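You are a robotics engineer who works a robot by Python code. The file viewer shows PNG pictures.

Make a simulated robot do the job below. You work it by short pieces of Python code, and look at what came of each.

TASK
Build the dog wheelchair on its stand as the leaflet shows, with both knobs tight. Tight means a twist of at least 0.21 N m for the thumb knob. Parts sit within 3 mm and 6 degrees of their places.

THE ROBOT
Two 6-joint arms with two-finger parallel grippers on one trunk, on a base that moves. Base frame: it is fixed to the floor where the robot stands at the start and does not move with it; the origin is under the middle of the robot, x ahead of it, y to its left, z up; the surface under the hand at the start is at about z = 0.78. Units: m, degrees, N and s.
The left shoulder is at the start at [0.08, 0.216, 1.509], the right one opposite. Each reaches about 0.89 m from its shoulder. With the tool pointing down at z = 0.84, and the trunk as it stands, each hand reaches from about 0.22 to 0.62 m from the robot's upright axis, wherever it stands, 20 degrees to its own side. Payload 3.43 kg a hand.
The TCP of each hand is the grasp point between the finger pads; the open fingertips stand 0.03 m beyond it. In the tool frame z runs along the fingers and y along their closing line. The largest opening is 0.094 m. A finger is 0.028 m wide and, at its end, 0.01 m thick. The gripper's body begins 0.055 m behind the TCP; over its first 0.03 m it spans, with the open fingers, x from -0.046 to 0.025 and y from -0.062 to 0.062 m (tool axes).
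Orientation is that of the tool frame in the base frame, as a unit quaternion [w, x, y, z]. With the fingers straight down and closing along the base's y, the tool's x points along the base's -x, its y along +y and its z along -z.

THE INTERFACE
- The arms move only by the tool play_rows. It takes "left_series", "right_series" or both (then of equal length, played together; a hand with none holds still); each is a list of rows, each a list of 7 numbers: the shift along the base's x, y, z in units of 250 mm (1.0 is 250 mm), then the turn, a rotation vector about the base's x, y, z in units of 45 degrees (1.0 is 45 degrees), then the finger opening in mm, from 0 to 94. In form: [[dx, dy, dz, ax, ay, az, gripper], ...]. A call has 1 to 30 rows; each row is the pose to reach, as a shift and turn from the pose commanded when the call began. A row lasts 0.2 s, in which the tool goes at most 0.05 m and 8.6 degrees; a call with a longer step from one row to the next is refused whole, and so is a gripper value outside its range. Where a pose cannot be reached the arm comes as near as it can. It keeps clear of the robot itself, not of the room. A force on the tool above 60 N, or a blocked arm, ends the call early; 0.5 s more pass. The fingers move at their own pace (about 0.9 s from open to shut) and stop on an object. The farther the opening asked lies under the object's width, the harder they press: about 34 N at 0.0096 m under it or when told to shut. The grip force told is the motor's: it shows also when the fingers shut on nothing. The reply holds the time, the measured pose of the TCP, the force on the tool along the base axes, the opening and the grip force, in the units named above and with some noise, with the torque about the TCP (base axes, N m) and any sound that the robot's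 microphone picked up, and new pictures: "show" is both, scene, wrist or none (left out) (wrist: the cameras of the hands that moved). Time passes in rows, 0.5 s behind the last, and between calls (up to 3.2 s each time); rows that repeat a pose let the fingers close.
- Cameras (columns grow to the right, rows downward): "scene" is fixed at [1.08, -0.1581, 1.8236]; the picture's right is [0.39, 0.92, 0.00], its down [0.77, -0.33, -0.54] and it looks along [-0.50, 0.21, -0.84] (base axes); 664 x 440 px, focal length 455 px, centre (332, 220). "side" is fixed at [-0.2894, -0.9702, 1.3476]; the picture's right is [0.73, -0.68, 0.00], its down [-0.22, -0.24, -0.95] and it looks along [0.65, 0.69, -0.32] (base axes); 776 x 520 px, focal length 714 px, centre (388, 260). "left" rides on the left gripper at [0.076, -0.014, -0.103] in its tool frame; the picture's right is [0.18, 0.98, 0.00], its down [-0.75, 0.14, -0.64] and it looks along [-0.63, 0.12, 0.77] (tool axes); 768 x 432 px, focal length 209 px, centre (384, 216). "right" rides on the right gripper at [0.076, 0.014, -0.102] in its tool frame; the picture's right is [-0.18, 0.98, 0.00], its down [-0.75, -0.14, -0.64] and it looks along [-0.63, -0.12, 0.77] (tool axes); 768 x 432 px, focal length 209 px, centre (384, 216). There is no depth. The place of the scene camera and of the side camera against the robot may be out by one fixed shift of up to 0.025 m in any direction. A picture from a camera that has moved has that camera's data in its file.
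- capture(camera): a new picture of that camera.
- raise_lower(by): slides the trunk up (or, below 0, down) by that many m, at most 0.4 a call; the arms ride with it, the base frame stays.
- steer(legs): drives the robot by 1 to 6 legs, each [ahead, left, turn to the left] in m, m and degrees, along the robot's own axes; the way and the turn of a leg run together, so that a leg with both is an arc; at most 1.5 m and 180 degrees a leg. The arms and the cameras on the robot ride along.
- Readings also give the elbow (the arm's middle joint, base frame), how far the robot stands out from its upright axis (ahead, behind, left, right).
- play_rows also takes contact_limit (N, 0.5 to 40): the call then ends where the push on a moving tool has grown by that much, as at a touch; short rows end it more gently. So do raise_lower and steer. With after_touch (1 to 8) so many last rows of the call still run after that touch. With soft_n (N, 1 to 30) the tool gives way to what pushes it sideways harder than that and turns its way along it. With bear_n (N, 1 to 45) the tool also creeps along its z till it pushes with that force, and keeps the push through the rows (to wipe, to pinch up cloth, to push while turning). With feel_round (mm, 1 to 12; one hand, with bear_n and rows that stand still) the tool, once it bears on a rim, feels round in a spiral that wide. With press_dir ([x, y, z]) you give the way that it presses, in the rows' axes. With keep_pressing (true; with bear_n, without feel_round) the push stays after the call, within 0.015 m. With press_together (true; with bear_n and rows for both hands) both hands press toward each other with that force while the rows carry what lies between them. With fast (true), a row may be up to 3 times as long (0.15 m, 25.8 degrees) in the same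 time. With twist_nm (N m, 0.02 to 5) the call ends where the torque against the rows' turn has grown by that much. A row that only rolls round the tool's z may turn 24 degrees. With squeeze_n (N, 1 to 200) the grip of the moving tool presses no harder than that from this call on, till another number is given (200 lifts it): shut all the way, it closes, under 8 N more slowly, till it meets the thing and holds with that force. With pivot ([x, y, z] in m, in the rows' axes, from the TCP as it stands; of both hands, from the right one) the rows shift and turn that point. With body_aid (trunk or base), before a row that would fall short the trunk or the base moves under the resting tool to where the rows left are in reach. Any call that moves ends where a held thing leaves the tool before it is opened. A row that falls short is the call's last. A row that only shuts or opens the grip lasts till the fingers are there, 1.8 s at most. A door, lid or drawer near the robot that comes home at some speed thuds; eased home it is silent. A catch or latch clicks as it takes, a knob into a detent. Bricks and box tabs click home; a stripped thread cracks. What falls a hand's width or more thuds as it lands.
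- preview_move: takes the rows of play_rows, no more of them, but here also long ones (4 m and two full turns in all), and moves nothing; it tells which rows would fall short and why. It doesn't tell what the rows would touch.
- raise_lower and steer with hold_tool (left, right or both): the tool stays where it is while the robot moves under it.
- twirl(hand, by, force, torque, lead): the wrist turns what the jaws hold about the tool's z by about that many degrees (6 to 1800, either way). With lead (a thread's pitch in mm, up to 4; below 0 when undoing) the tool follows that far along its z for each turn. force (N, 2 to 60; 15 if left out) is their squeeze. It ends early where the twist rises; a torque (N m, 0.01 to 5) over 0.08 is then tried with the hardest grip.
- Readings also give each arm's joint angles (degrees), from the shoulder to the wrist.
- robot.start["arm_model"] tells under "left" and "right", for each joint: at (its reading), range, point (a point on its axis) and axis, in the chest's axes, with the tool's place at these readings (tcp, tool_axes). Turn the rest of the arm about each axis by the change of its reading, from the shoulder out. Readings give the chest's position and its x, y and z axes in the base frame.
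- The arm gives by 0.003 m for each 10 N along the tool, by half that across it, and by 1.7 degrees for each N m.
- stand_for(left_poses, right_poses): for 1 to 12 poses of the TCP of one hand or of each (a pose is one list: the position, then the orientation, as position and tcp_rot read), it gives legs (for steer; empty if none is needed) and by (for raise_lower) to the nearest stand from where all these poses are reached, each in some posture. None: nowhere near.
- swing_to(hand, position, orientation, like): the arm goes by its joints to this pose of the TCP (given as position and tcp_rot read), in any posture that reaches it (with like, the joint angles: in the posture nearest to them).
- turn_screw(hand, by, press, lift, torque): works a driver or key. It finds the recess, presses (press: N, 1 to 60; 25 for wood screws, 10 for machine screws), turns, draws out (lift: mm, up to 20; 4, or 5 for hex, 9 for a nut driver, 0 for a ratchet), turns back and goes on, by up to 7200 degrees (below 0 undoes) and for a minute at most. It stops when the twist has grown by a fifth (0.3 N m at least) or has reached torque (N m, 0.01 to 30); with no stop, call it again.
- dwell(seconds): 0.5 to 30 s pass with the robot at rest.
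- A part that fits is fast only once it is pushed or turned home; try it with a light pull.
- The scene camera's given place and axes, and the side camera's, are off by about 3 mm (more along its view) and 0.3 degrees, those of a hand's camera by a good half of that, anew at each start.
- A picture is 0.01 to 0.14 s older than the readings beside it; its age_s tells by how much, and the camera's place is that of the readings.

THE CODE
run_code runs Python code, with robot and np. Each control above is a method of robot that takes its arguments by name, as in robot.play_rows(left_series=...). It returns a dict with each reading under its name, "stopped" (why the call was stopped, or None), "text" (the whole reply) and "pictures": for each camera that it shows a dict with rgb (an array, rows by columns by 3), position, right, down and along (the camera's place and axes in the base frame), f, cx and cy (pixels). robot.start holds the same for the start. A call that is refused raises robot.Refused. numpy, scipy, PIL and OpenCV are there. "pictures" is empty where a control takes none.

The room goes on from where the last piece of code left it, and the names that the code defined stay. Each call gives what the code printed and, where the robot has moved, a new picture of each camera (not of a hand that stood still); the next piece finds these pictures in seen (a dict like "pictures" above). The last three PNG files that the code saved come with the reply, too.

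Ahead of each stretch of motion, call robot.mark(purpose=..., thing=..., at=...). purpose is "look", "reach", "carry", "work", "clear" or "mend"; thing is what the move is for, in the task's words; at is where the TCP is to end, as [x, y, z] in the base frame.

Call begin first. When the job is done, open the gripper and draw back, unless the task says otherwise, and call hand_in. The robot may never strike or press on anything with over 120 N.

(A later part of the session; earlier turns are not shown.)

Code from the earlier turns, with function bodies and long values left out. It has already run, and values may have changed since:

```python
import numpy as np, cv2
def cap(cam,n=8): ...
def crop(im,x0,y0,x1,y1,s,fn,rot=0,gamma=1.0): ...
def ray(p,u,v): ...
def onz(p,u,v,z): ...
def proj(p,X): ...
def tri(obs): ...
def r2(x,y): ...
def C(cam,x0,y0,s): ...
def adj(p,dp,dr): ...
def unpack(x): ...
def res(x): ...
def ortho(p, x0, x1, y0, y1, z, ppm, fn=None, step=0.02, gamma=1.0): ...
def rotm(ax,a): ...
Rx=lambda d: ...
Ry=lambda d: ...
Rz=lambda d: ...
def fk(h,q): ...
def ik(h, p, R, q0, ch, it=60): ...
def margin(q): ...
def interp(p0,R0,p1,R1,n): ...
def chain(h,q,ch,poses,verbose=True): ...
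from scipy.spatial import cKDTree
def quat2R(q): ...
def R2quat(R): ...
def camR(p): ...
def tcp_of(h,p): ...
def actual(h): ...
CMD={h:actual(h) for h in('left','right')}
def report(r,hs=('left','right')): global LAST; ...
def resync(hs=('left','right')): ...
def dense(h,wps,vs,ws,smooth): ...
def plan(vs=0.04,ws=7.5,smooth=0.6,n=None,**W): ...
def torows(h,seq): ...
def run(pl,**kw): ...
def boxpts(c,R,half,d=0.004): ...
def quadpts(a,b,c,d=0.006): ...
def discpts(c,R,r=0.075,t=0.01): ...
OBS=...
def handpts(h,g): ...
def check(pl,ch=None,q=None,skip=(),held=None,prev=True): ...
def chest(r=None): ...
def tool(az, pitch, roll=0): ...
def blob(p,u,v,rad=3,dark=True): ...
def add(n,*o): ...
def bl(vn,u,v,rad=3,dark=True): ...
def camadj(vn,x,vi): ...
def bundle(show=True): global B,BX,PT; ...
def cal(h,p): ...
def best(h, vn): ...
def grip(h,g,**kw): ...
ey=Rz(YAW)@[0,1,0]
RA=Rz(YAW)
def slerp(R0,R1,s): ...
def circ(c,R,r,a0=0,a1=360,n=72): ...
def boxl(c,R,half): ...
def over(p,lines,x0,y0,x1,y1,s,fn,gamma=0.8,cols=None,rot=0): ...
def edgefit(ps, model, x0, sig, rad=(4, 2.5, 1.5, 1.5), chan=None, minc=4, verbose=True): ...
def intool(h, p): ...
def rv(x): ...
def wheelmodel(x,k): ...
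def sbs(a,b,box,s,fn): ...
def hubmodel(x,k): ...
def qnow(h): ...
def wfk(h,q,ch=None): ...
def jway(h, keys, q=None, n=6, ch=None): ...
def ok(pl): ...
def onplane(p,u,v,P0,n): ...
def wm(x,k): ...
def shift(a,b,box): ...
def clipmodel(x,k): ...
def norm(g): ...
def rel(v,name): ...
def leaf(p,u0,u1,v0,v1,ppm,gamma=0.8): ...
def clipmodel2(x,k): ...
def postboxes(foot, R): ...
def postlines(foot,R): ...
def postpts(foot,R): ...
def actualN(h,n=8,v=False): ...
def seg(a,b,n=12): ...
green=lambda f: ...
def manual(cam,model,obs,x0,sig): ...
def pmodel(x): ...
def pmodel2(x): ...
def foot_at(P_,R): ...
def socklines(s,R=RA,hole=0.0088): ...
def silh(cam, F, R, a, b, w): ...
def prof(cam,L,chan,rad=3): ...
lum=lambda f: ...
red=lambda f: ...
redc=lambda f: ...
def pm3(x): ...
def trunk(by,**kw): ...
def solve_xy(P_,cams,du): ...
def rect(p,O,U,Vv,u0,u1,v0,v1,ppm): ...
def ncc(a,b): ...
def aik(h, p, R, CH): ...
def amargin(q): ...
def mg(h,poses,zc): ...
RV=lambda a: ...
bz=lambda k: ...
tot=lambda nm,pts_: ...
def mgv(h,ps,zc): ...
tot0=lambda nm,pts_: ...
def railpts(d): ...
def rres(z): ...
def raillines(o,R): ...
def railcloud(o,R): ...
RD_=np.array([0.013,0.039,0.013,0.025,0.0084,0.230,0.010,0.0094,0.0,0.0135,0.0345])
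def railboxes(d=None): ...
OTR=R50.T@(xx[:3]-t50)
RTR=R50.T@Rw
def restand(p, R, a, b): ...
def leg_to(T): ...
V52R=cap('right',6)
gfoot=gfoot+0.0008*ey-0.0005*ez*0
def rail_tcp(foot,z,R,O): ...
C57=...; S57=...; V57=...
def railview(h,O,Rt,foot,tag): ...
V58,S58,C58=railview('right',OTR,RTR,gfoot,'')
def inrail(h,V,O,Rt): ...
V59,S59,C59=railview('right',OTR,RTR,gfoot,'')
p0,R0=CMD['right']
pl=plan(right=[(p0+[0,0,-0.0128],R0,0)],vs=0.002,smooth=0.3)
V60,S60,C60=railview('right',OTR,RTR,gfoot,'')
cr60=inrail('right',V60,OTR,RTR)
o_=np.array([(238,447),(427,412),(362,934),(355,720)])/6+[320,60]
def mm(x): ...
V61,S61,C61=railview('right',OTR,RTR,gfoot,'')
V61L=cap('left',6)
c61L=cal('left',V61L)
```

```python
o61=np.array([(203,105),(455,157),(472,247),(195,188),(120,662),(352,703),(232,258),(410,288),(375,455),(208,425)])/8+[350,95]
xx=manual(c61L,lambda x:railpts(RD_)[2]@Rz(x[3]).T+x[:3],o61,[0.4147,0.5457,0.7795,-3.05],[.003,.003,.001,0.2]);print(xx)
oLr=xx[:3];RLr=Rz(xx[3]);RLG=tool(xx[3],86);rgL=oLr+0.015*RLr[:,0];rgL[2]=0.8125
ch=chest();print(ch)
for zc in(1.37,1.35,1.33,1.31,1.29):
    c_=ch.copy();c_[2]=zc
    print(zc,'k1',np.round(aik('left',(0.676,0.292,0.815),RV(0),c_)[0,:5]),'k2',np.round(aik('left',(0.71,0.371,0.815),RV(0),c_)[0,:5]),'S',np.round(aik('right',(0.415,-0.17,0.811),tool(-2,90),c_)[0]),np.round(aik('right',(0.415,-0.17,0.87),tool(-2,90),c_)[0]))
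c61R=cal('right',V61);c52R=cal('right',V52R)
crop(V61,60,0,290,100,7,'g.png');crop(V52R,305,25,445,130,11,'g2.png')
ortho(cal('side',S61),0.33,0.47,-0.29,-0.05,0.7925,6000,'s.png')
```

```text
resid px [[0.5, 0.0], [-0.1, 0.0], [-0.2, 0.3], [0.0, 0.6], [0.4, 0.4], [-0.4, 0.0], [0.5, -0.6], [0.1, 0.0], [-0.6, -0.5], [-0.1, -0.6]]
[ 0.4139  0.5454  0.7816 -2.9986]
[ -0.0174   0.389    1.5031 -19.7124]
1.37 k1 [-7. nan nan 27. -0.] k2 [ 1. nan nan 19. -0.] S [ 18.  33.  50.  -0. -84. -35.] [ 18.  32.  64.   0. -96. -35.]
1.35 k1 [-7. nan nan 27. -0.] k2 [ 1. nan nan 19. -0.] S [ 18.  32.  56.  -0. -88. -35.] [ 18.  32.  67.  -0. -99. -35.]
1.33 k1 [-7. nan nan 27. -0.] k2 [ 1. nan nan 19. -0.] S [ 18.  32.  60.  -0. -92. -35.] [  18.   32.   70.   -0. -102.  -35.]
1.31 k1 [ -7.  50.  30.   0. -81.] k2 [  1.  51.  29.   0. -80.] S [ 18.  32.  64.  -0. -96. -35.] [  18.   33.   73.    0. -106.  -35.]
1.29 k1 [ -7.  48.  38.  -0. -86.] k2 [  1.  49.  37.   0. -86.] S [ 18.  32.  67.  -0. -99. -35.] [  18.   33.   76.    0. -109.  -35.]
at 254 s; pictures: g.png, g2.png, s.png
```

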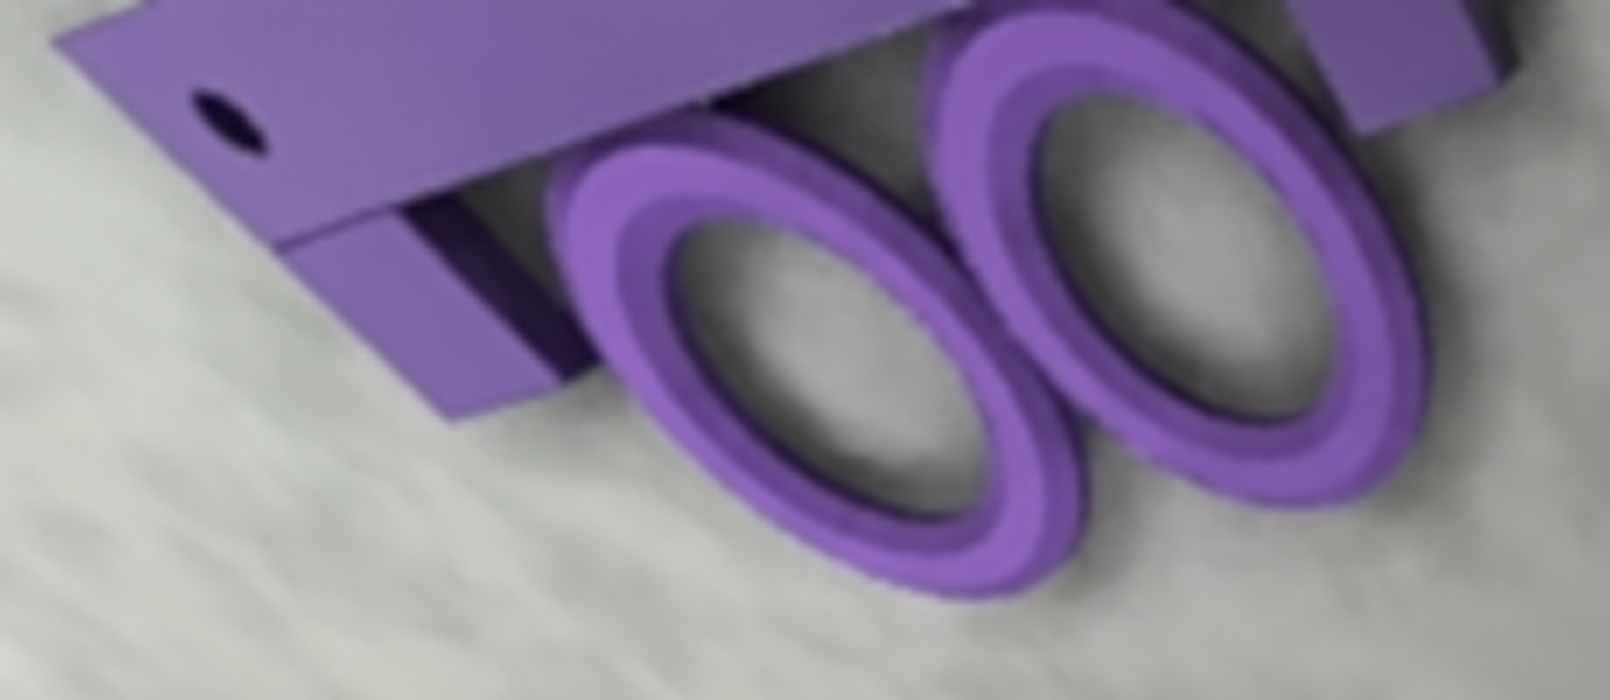

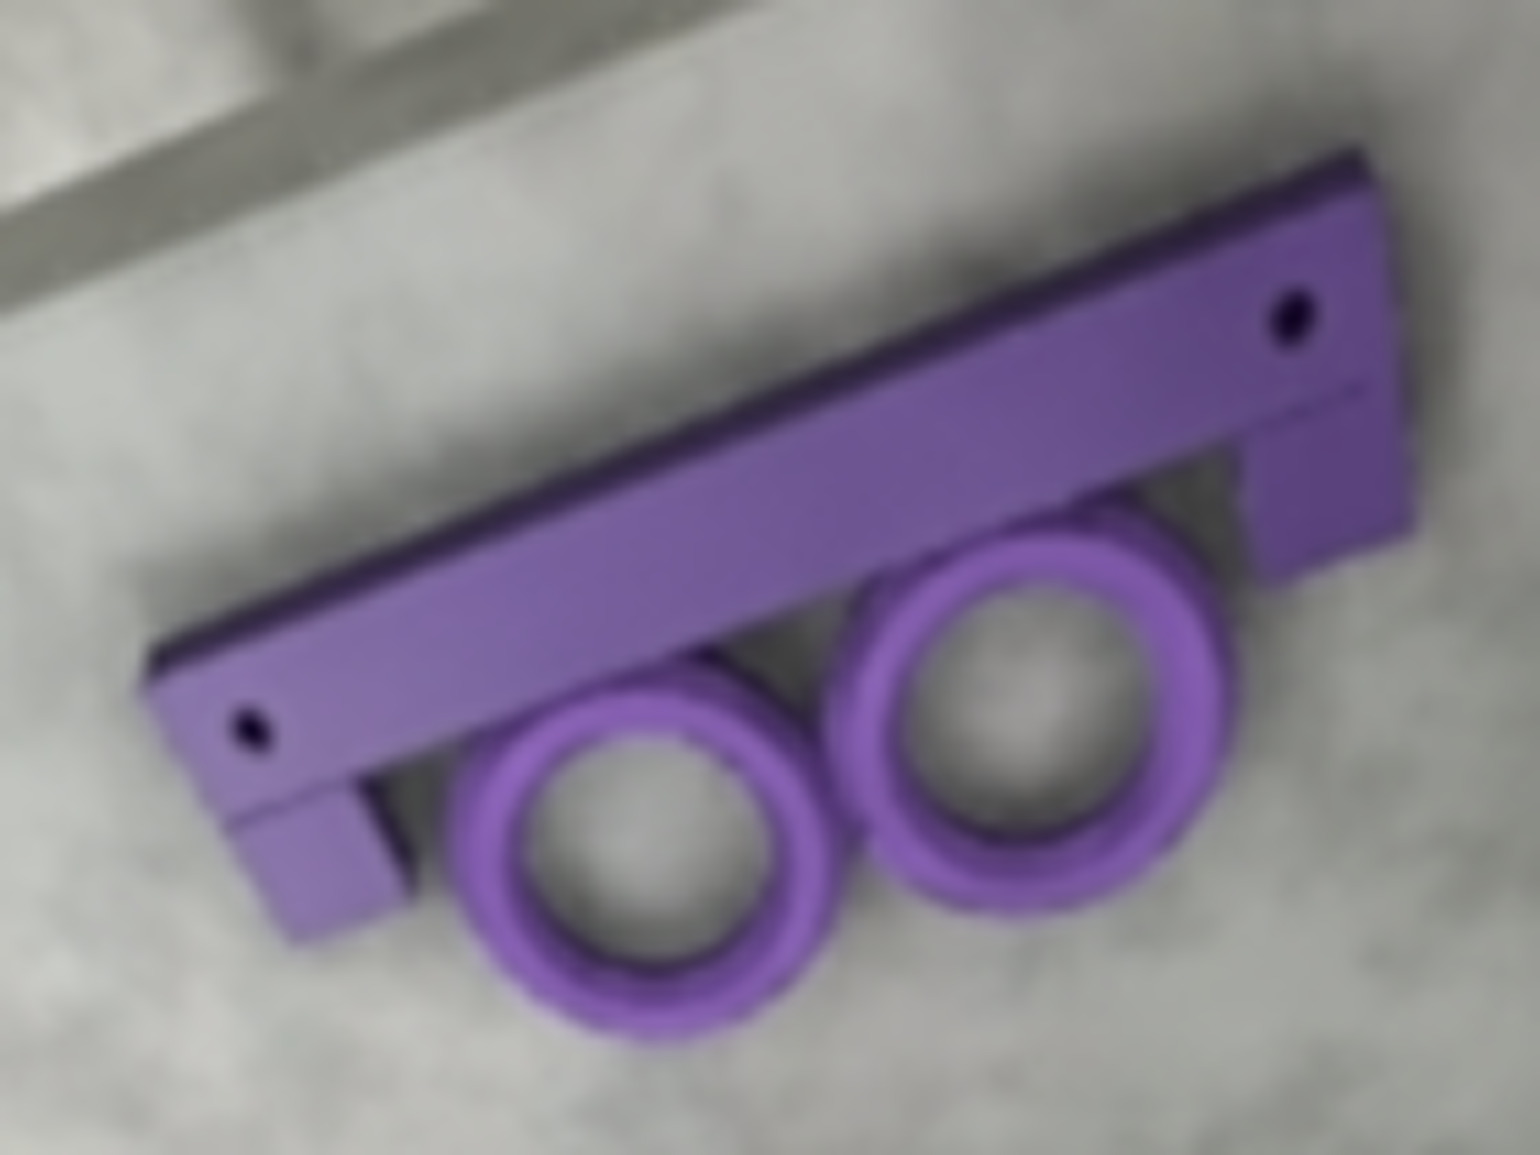

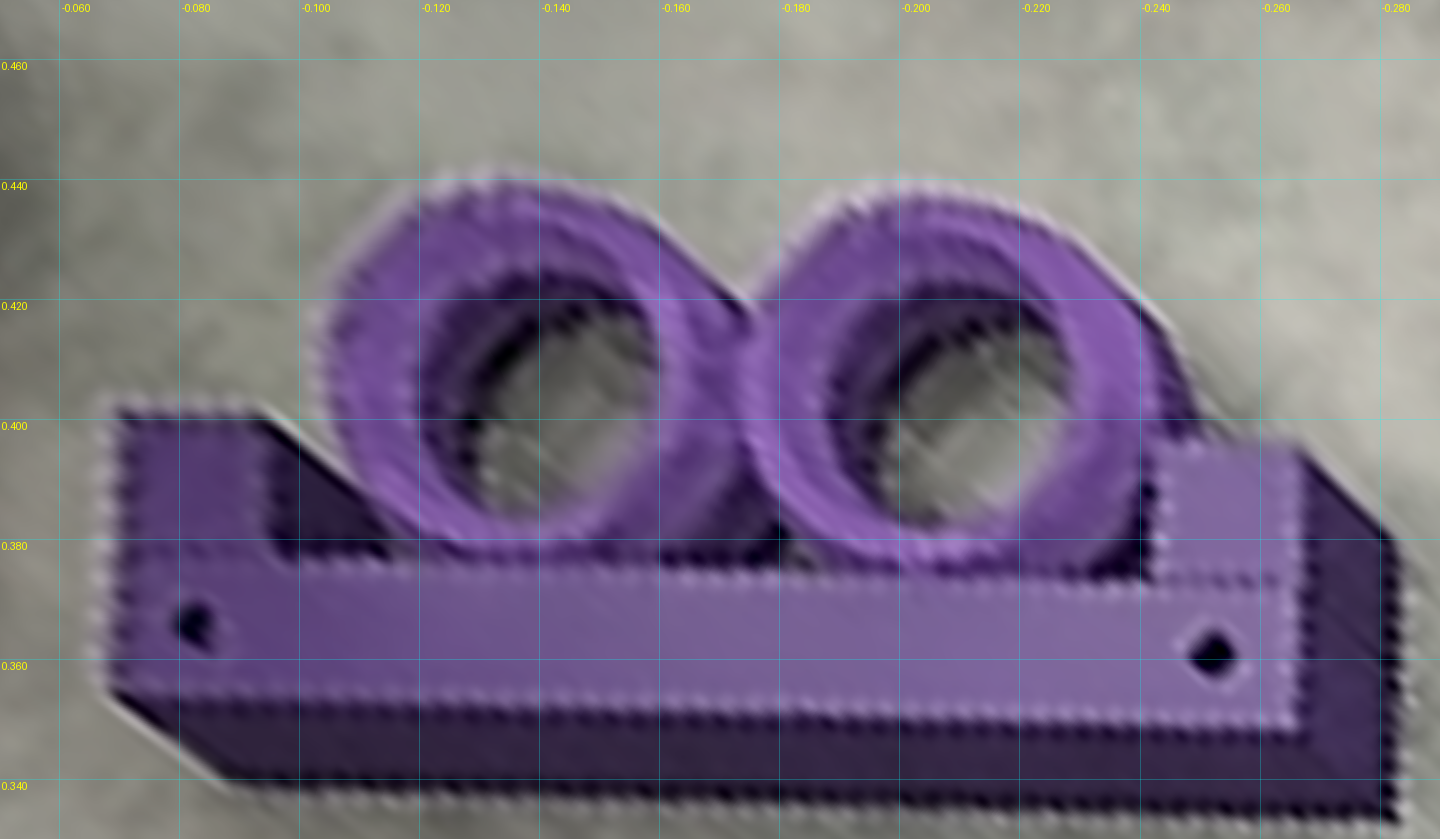

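```python
resync(('left',))
rgL[2]=0.8135
robot.mark(purpose='reach',thing='left rail',at=[float(v) for v in rgL])
pl=plan(left=[(rgL+[0,0,0.03],RLG,42),(rgL,RLG,42)],vs=0.015,smooth=0.4)
check(pl,skip=('railL',),prev=False)
r=run(pl,contact_limit=6)
if not r['stopped']: r=grip('left',0)
V62=cap('left',6);c62=cal('left',V62);t62,R62=tcp_of('left',V62)
crop(V62,335,115,435,255,8,'g2.png',gamma=0.6)
```

```text
left 5 rows; margin 36 (row 0, joint 4) err 0.0000 end q [ 16  -8  82   0 -70   1] near(mm,row): {('hand', 'yoke'): (5, 4), ('hand', 'table'): (5, 4)}
stopped: None | t 256.8 | base [-0.0174, 0.3904, -19.7] chest z 1.5031
 left: at [0.4268 0.5445 0.8143] cmd-act mm [ 2.2  0.1 -0.8] deg [-0.2 -0.1  0.2] F [-1.3, -0.1, -0.4] T [0.01, 0.0, -0.02] w 0.0414 gf 0.0 q [ 16  -8   0  82   0 -71   1]
  > left joints allow a turn about the tool's z of: [170.0, -170.0]
stopped: None | t 257.8 | base [-0.0174, 0.3904, -19.7] chest z 1.5031
 left: at [0.4269 0.5444 0.8138] cmd-act mm [ 2.   0.2 -0.3] deg [-0.2 -0.1  0.2] F [-0.9, 0.0, 1.7] T [-0.01, 0.05, -0.01] w 0.0272 gf 34.0 q [ 16  -7   0  82   0 -71   1]
  > left joints allow a turn about the tool's z of: [170.0, -170.0]
at 258 s; pictures: scene, left, side, g2.png
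```

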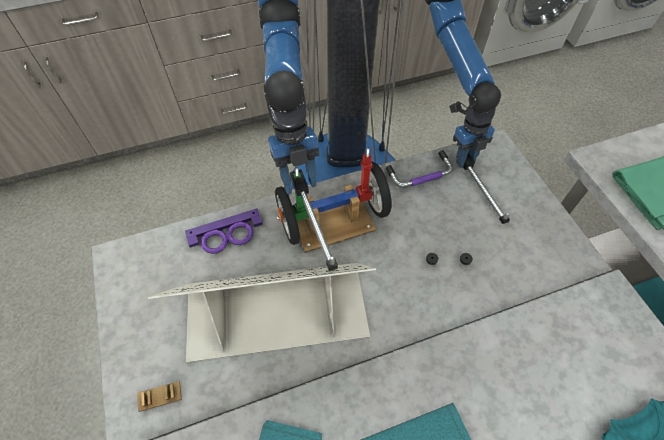

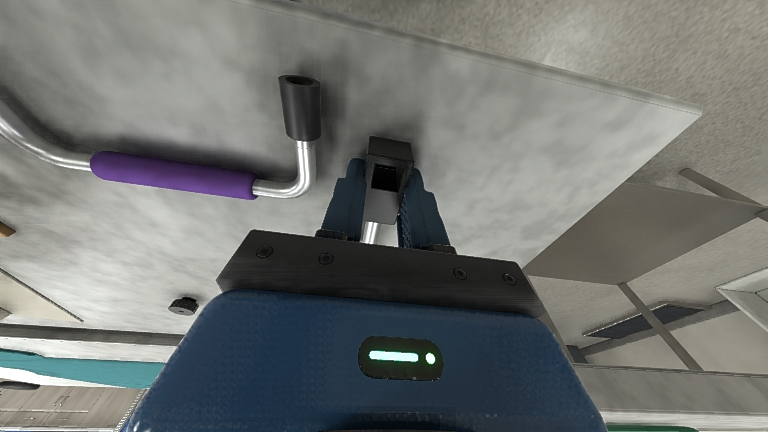

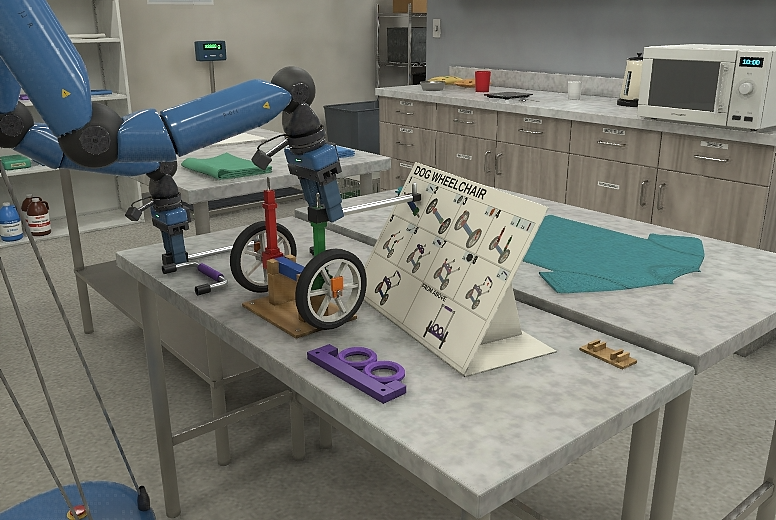

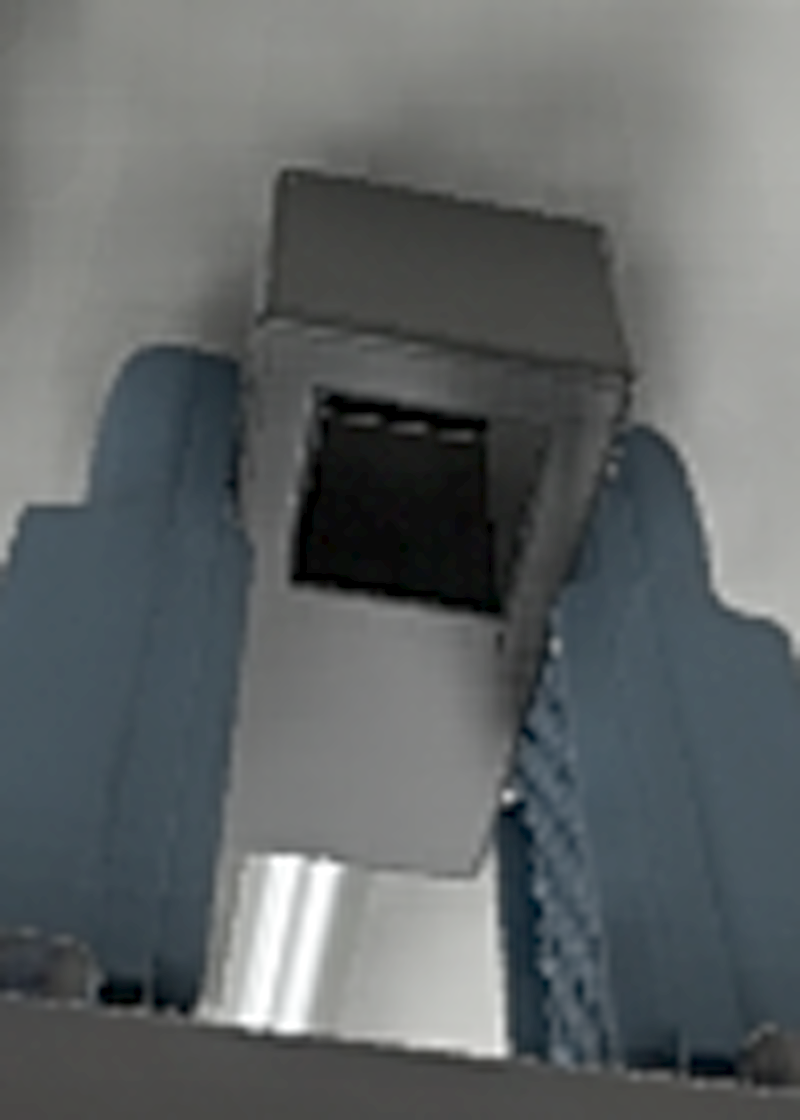

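```python
o62=np.array([(279,167),(606,226),(634,376),(258,318),(480,877),(314,388),(555,428),(501,616),(290,583)])/8+[335,115]
idx=[0,1,2,3,5,6,7,8,9]
def mdl(x):
    d=RD_*x[5];d[3]=x[6];return railpts(d)[2][idx]@(Rz(x[3])@Rx(x[4])).T+x[:3]
xx=manual(c62,mdl,o62,[0.414,0.5454,0.7798,-3.0,0,1.0,0.026],[.003,.003,.0005,0.3,0.5,0.04,0.002]);print(xx)
Rw=Rz(xx[3]);OTL=R62.T@(xx[:3]-t62);RTL=R62.T@Rw;print(OTL,'\n',RTL)
heldLR=railcloud(OTL,RTL);OBS.pop('railL',None)
OBS['railR']=railcloud(gfoot+[0,0,0.129],RA)
OBS['leaflet']=OBS['leaflet']+0.006*np.array([0.97,-0.245,0])
resync()
RILr=RA@RTL.T;rfoot=gfoot+0.17*ey;print(rfoot)
pOv=rail_tcp(rfoot,0.188,RILr,OTL);print(pOv)
p0,R0=CMD['left'];q0,Q0_=CMD['right']
SADH=np.array([0.400,-0.169,1.06]);RSG=tool(-2,90)
pl=plan(left=[(p0+[0,0,0.04],R0,0,0.5),((0.45,0.47,0.97),R0,0),((0.475,0.30,1.08),Ry(-3)@RILr,0),(pOv+[0,0.004,0.012],RILr,0,0.5),(pOv,RILr,0,0.3)],
        right=[(q0+[-0.012,0,0.06],Q0_,46,0.4),(q0+[-0.035,-0.04,0.072],Q0_,50,0.6),(SADH,RSG,56,0.6)])
check(pl,held={'left':heldLR})
```

```text
resid px [[0.1, 0.1], [-0.2, -0.2], [0.0, 0.3], [0.2, -0.1], [-0.3, 1.4], [0.5, 0.0], [-0.2, -0.3], [0.1, -0.3], [-0.4, -0.1]]
[ 0.414   0.5449  0.7798 -2.6344 -0.0457  1.0364  0.025 ]
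[ 0.0152 -0.0004  0.0331] 
 [[-0.9976  0.01   -0.0679]
 [ 0.0098  0.9999  0.0028]
 [ 0.0679  0.0022 -0.9977]]
[0.4692 0.1931 0.8543]
[0.4821 0.1925 1.0763]
left 19 rows; margin 1 (row 12, joint 4) err 0.0000 end q [ -28   26   86   -3 -109   43] near(mm,row): {('hand', 'yoke'): (26, 0), ('hand', 'table'): (12, 0), ('held', 'yoke'): (27, 0), ('held', 'table'): (8, 0), ('held', 'rpost'): (7, 18), ('hand', 'rpost'): (11, 18)}
right 19 rows; margin 7 (row 14, joint 4) err 0.0000 end q [  19   30   76    0 -107  -36] near(mm,row): {('hand', 'gpost'): (13, 0), ('hand', 'railR'): (10, 0)}
every row is in reach
at 258 s; pictures: scene, side
```

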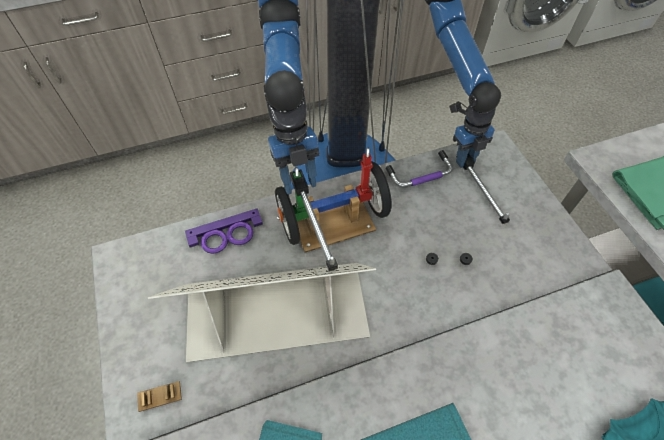

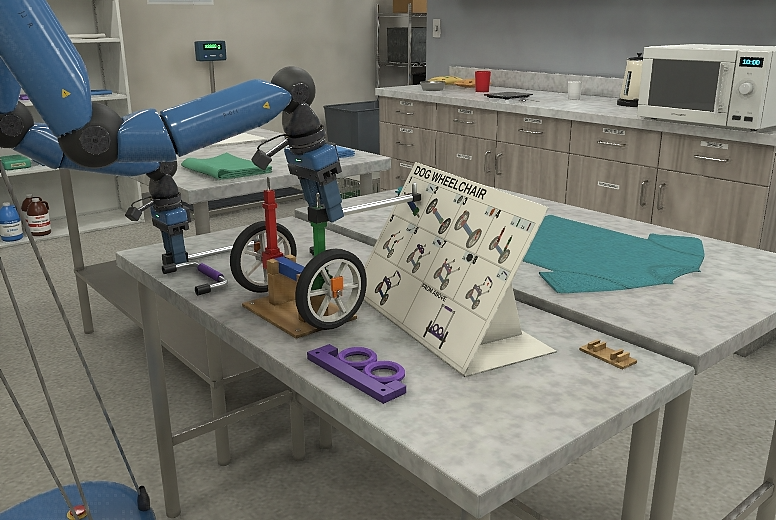

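```python
RD_[:5]=[0.0135,0.0404,0.0135,0.025,0.0087]
RTL=Rz(0.4)@RTL;print(RTL)
RILr=RA@RTL.T;pOv=rail_tcp(rfoot,0.188,RILr,OTL)
pl=plan(left=[(p0+[0,0,0.04],R0,0,0.5),((0.455,0.47,0.96),Ry(-4)@R0,0),((0.485,0.29,1.07),Ry(-6)@RILr,0),(pOv+[0,0.004,0.012],Ry(-1)@RILr,0,0.5),(pOv,RILr,0,0.3)],
        right=[(q0+[-0.012,0,0.06],Q0_,46,0.4),(q0+[-0.035,-0.04,0.072],Q0_,50,0.6),(SADH,RSG,56,0.6)])
check(pl,held={'left':heldLR},prev=False)
T_=cKDTree(OBS['rpost']);dm=[round(T_.query(heldLR@R.T+p)[0].min()*1000) for p,R,g in pl['left']];print(dm)
if ok(pl) and min(dm)>=6:
    robot.mark(purpose='carry',thing='left rail',at=[float(v) for v in rail_tcp(rfoot,0.129,RILr,OTL)])
    r=run(pl)
    V63=cap('left',8);c63=cal('left',V63);t63,R63=tcp_of('left',V63);S63=cap('side',8);C63=cap('scene',8)
    Lr=raillines(t63+R63@OTL,R63@RTL);Lp=postlines(rfoot,RA);cols=[(0,255,255)]*len(Lr)+[(255,255,0)]*len(Lp)
    print('hole',t63+R63@OTL,'post',rfoot,'\n',R63@RTL)
    over(c63,Lr+Lp,340,40,440,230,7,'g.png',cols=cols)
    Lr2=raillines(gfoot+[0,0,0.129],RA)
    over(cal('scene',C63),Lr+Lp+Lr2,270,120,440,285,8,'c.png',cols=cols+[(255,0,255)]*len(Lr2))
    over(cal('side',S63),Lr+Lp+Lr2,245,130,435,240,9,'s.png',cols=cols+[(255,0,255)]*len(Lr2))
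```

```text
[[-0.9977  0.003  -0.0679]
 [ 0.0028  1.      0.0024]
 [ 0.0679  0.0022 -0.9977]]
left 19 rows; margin 4 (row 15, joint 4) err 0.0000 end q [ -28   26   86   -3 -109   43] near(mm,row): {('hand', 'yoke'): (26, 0), ('hand', 'table'): (11, 0), ('held', 'yoke'): (27, 0), ('held', 'table'): (8, 0), ('hand', 'rpost'): (11, 18), ('held', 'rpost'): (7, 18)}
right 19 rows; margin 7 (row 14, joint 4) err 0.0000 end q [  19   30   76    0 -107  -36] near(mm,row): {('hand', 'gpost'): (13, 0), ('hand', 'railR'): (10, 0)}
[332, 330, 322, 304, 282, 261, 234, 202, 171, 140, 111, 84, 66, 47, 29, 17, 15, 10, 7]
every row is in reach
stopped: None | t 262.5 | base [-0.0174, 0.3904, -19.7] chest z 1.5031
 left: at [0.4858 0.1953 1.0756] cmd-act mm [-3.6 -2.7  0.7] deg [0.3 0.2 0. ] F [0.7, -0.3, -0.8] T [-0.04, 0.08, -0.01] w 0.0271 gf 33.3 q [ -28   26    0   86   -3 -109   43]
 right: at [ 0.3986 -0.1692  1.0599] cmd-act mm [1.4 0.2 0.1] deg [-0.  -0.1 -0.2] F [0.5, 0.2, 0.6] T [-0.02, 0.0, -0.02] w 0.0552 gf 0.1 q [  19   30    0   76    0 -107  -36]
  > left joints allow a turn about the tool's z of: [210.0, -130.0]
  > right joints allow a turn about the tool's z of: [200.0, -130.0]
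hole [0.473  0.1956 1.0415] post [0.4692 0.1931 0.8543] 
 [[ 0.9983  0.058  -0.0039]
 [-0.058   0.9983  0.0056]
 [ 0.0042 -0.0053  1.    ]]
at 263 s; pictures: scene, right, left, side, g.png, c.png, s.png
```

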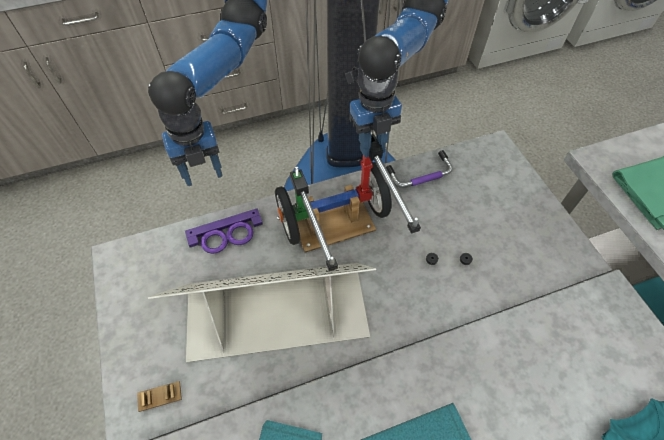

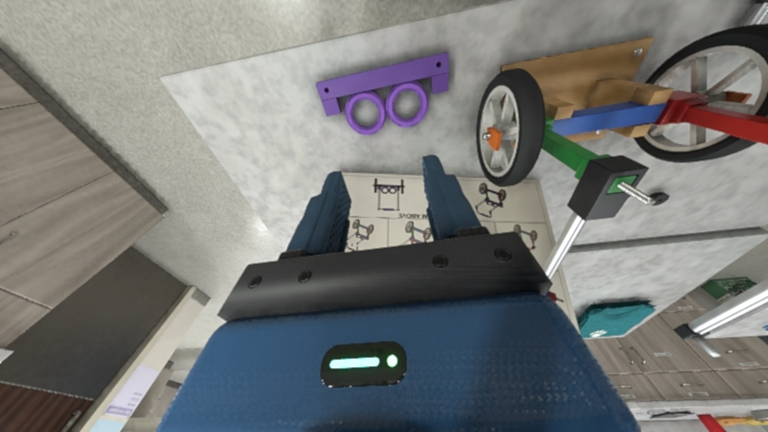

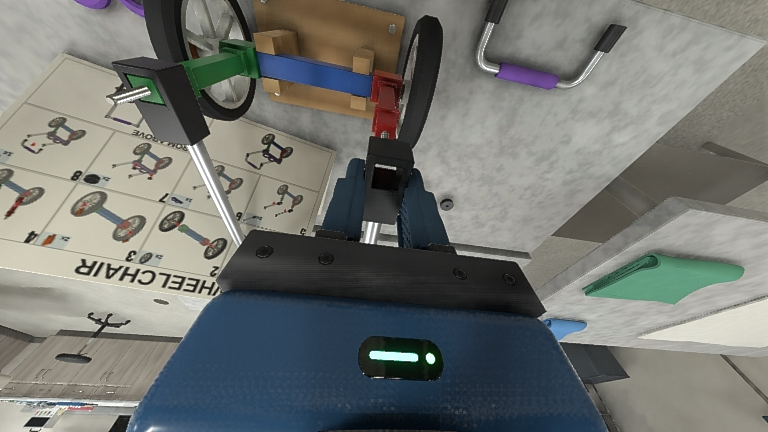

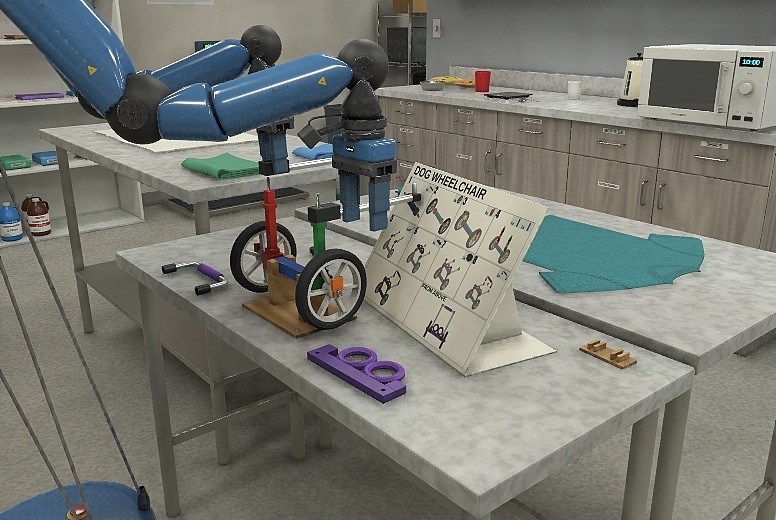

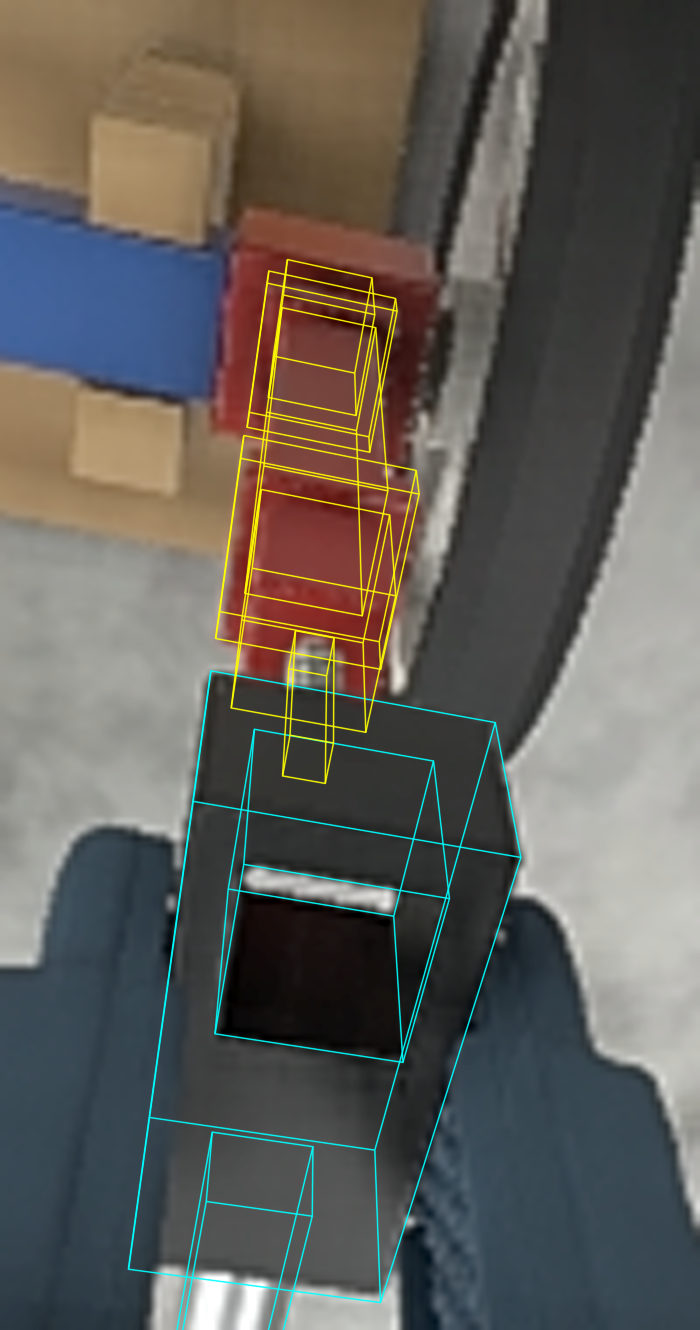

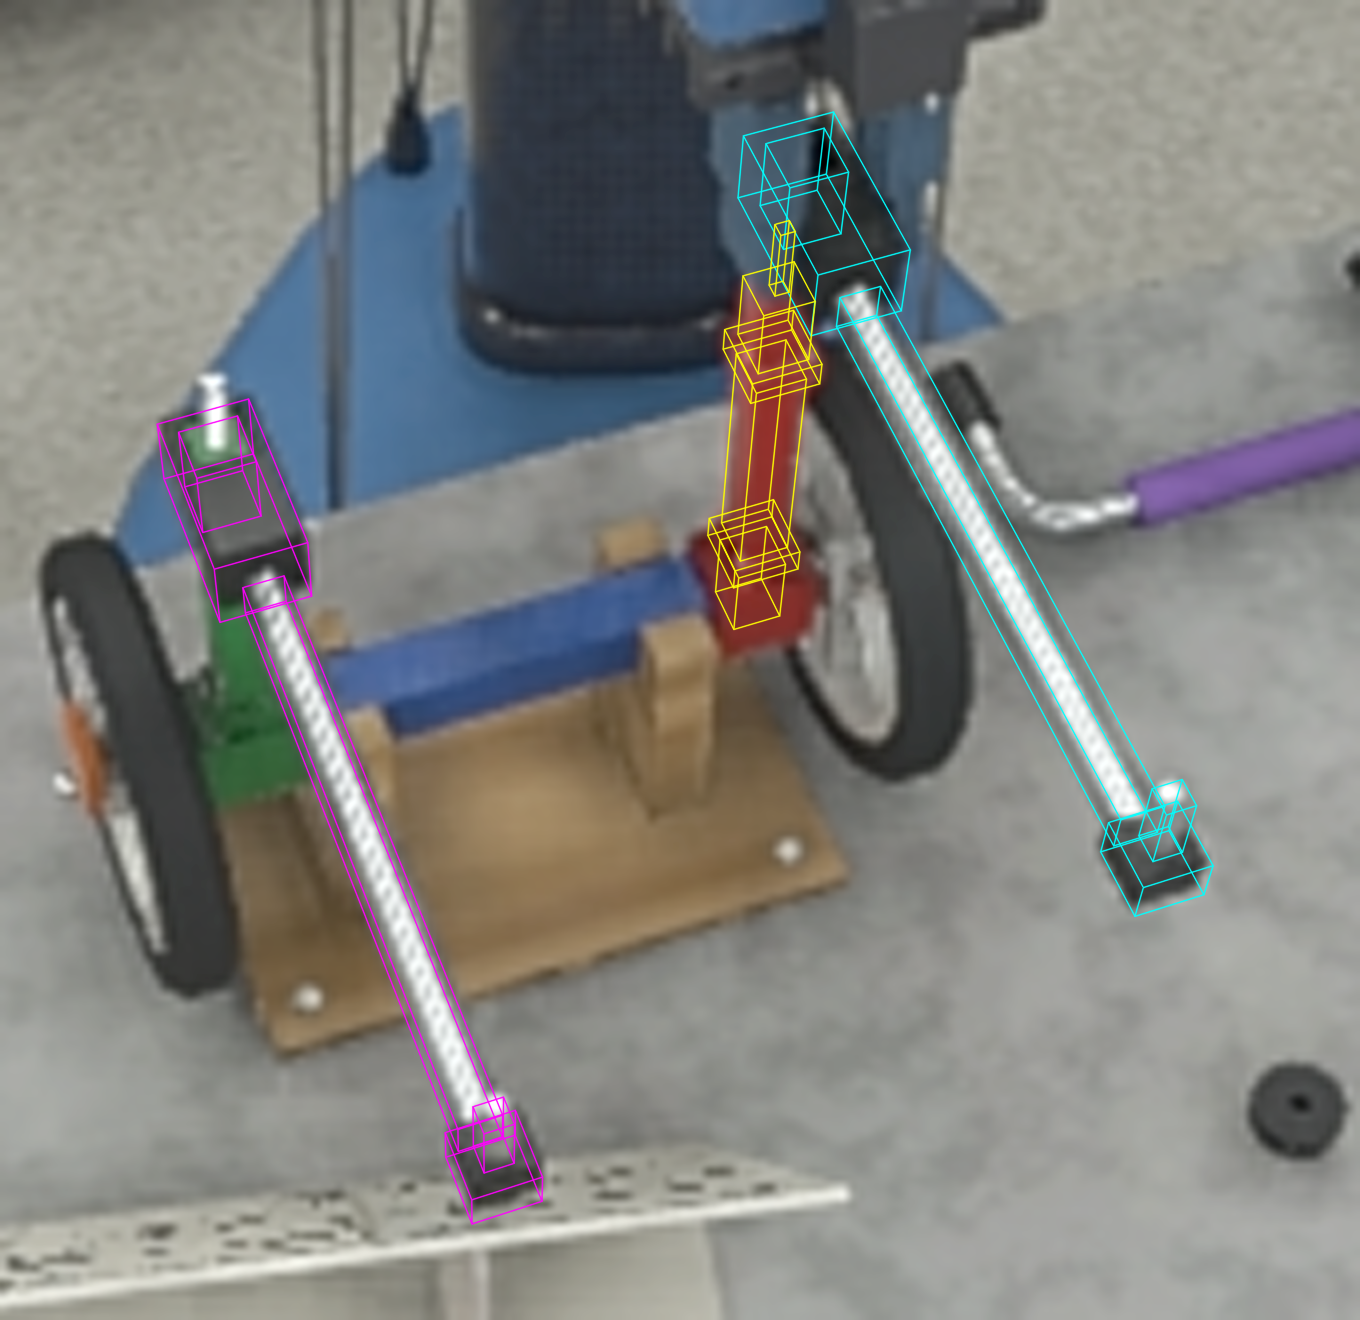

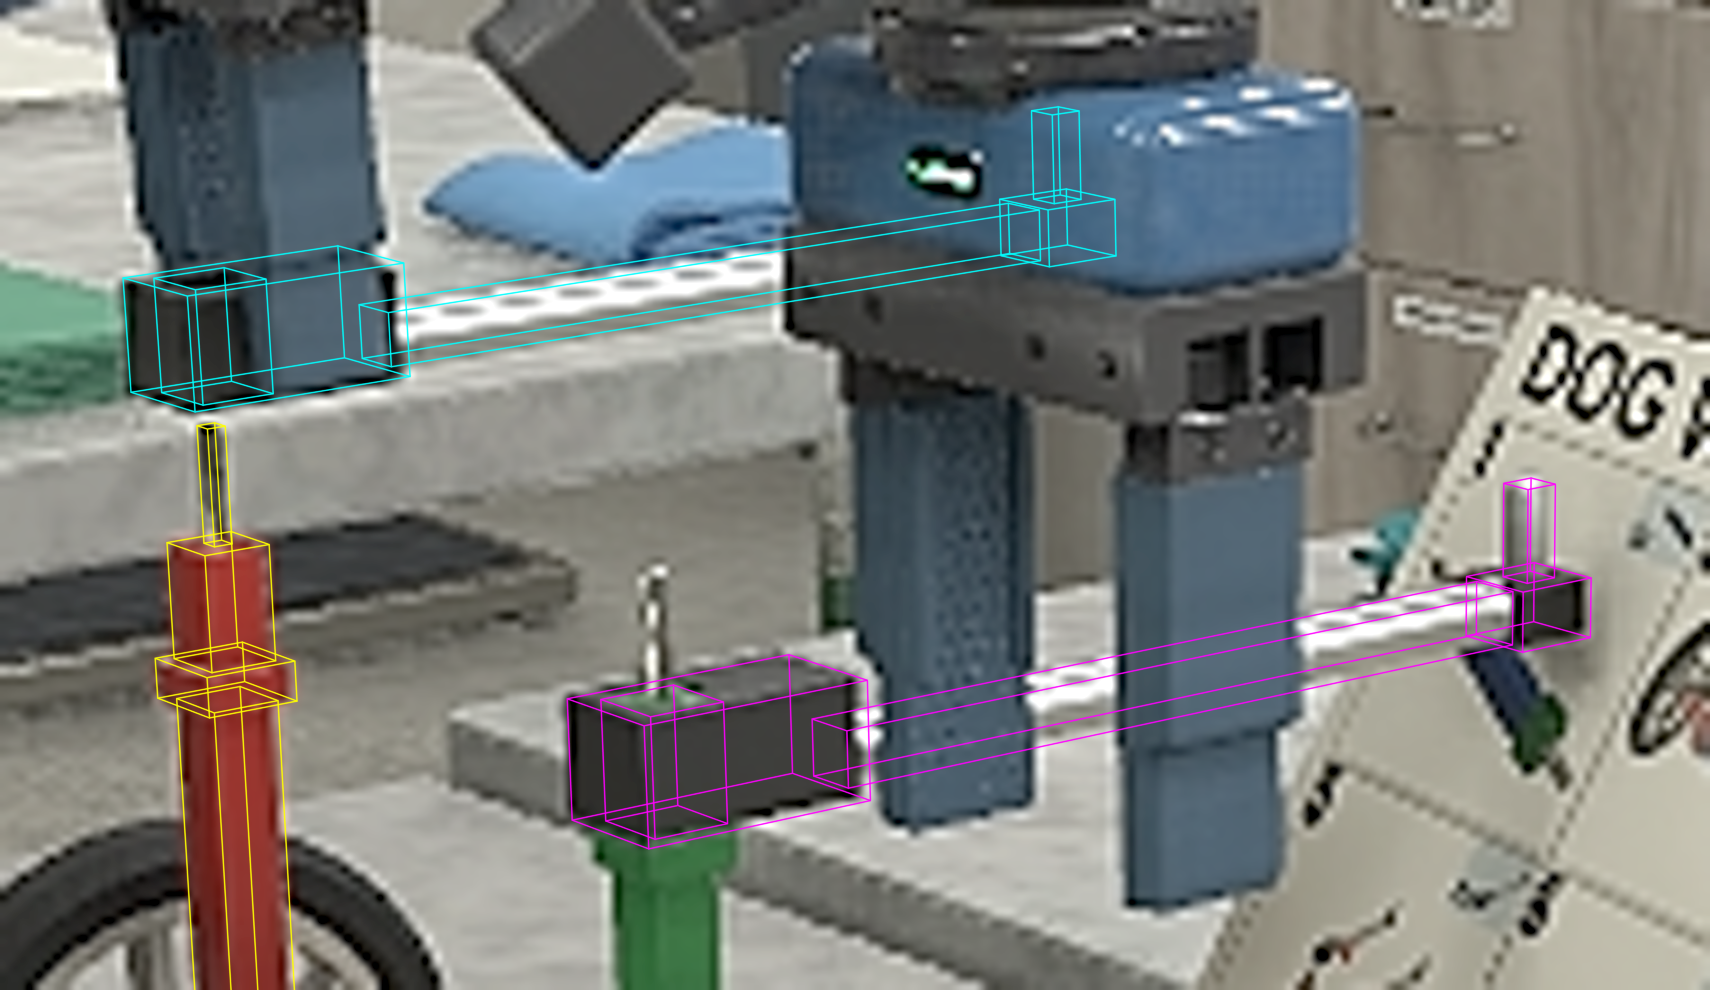

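```python
p0,R0=CMD['left'];d=np.array([-0.0031,-0.0019,0]);R1=Rx(0.25)@Ry(0.2)@R0
robot.mark(purpose='carry',thing='left rail',at=[float(v) for v in rail_tcp(rfoot,0.129,RILr,OTL)])
pl=plan(left=[(p0+d+[0,0,-0.006],R1,0,1.2),(p0+d+[0,0,-0.028],R1,0,1.4),(p0+d+[0,0,-0.0605],R1,0,0.9)],vs=0.0036,smooth=0.3)
r=run(pl,contact_limit=7)
V64,S64,C64=railview('left',OTL,RTL,rfoot,'')
print('rail in hand',shift(V63,V64,(368,138,412,165)),'green side',shift(S63,S64,(305,190,340,235)))
```

```text
stopped: None | t 266.1 | base [-0.0174, 0.3904, -19.7] chest z 1.5031
 left: at [0.4817 0.1911 1.018 ] cmd-act mm [-2.6 -0.4 -2.2] deg [ 0.5  0.3 -0. ] F [0.1, 1.1, 6.0] T [0.1, 0.1, -0.02] w 0.0271 gf 34.1 q [ -28   25    0   78   -3 -100   44]
  > left joints allow a turn about the tool's z of: [210.0, -120.0]
hole [0.4688 0.1915 0.9839]
rail in hand [0.01 0.45] green side [0.   0.01]
at 266 s; pictures: scene, left, side, g.png, s.png
```

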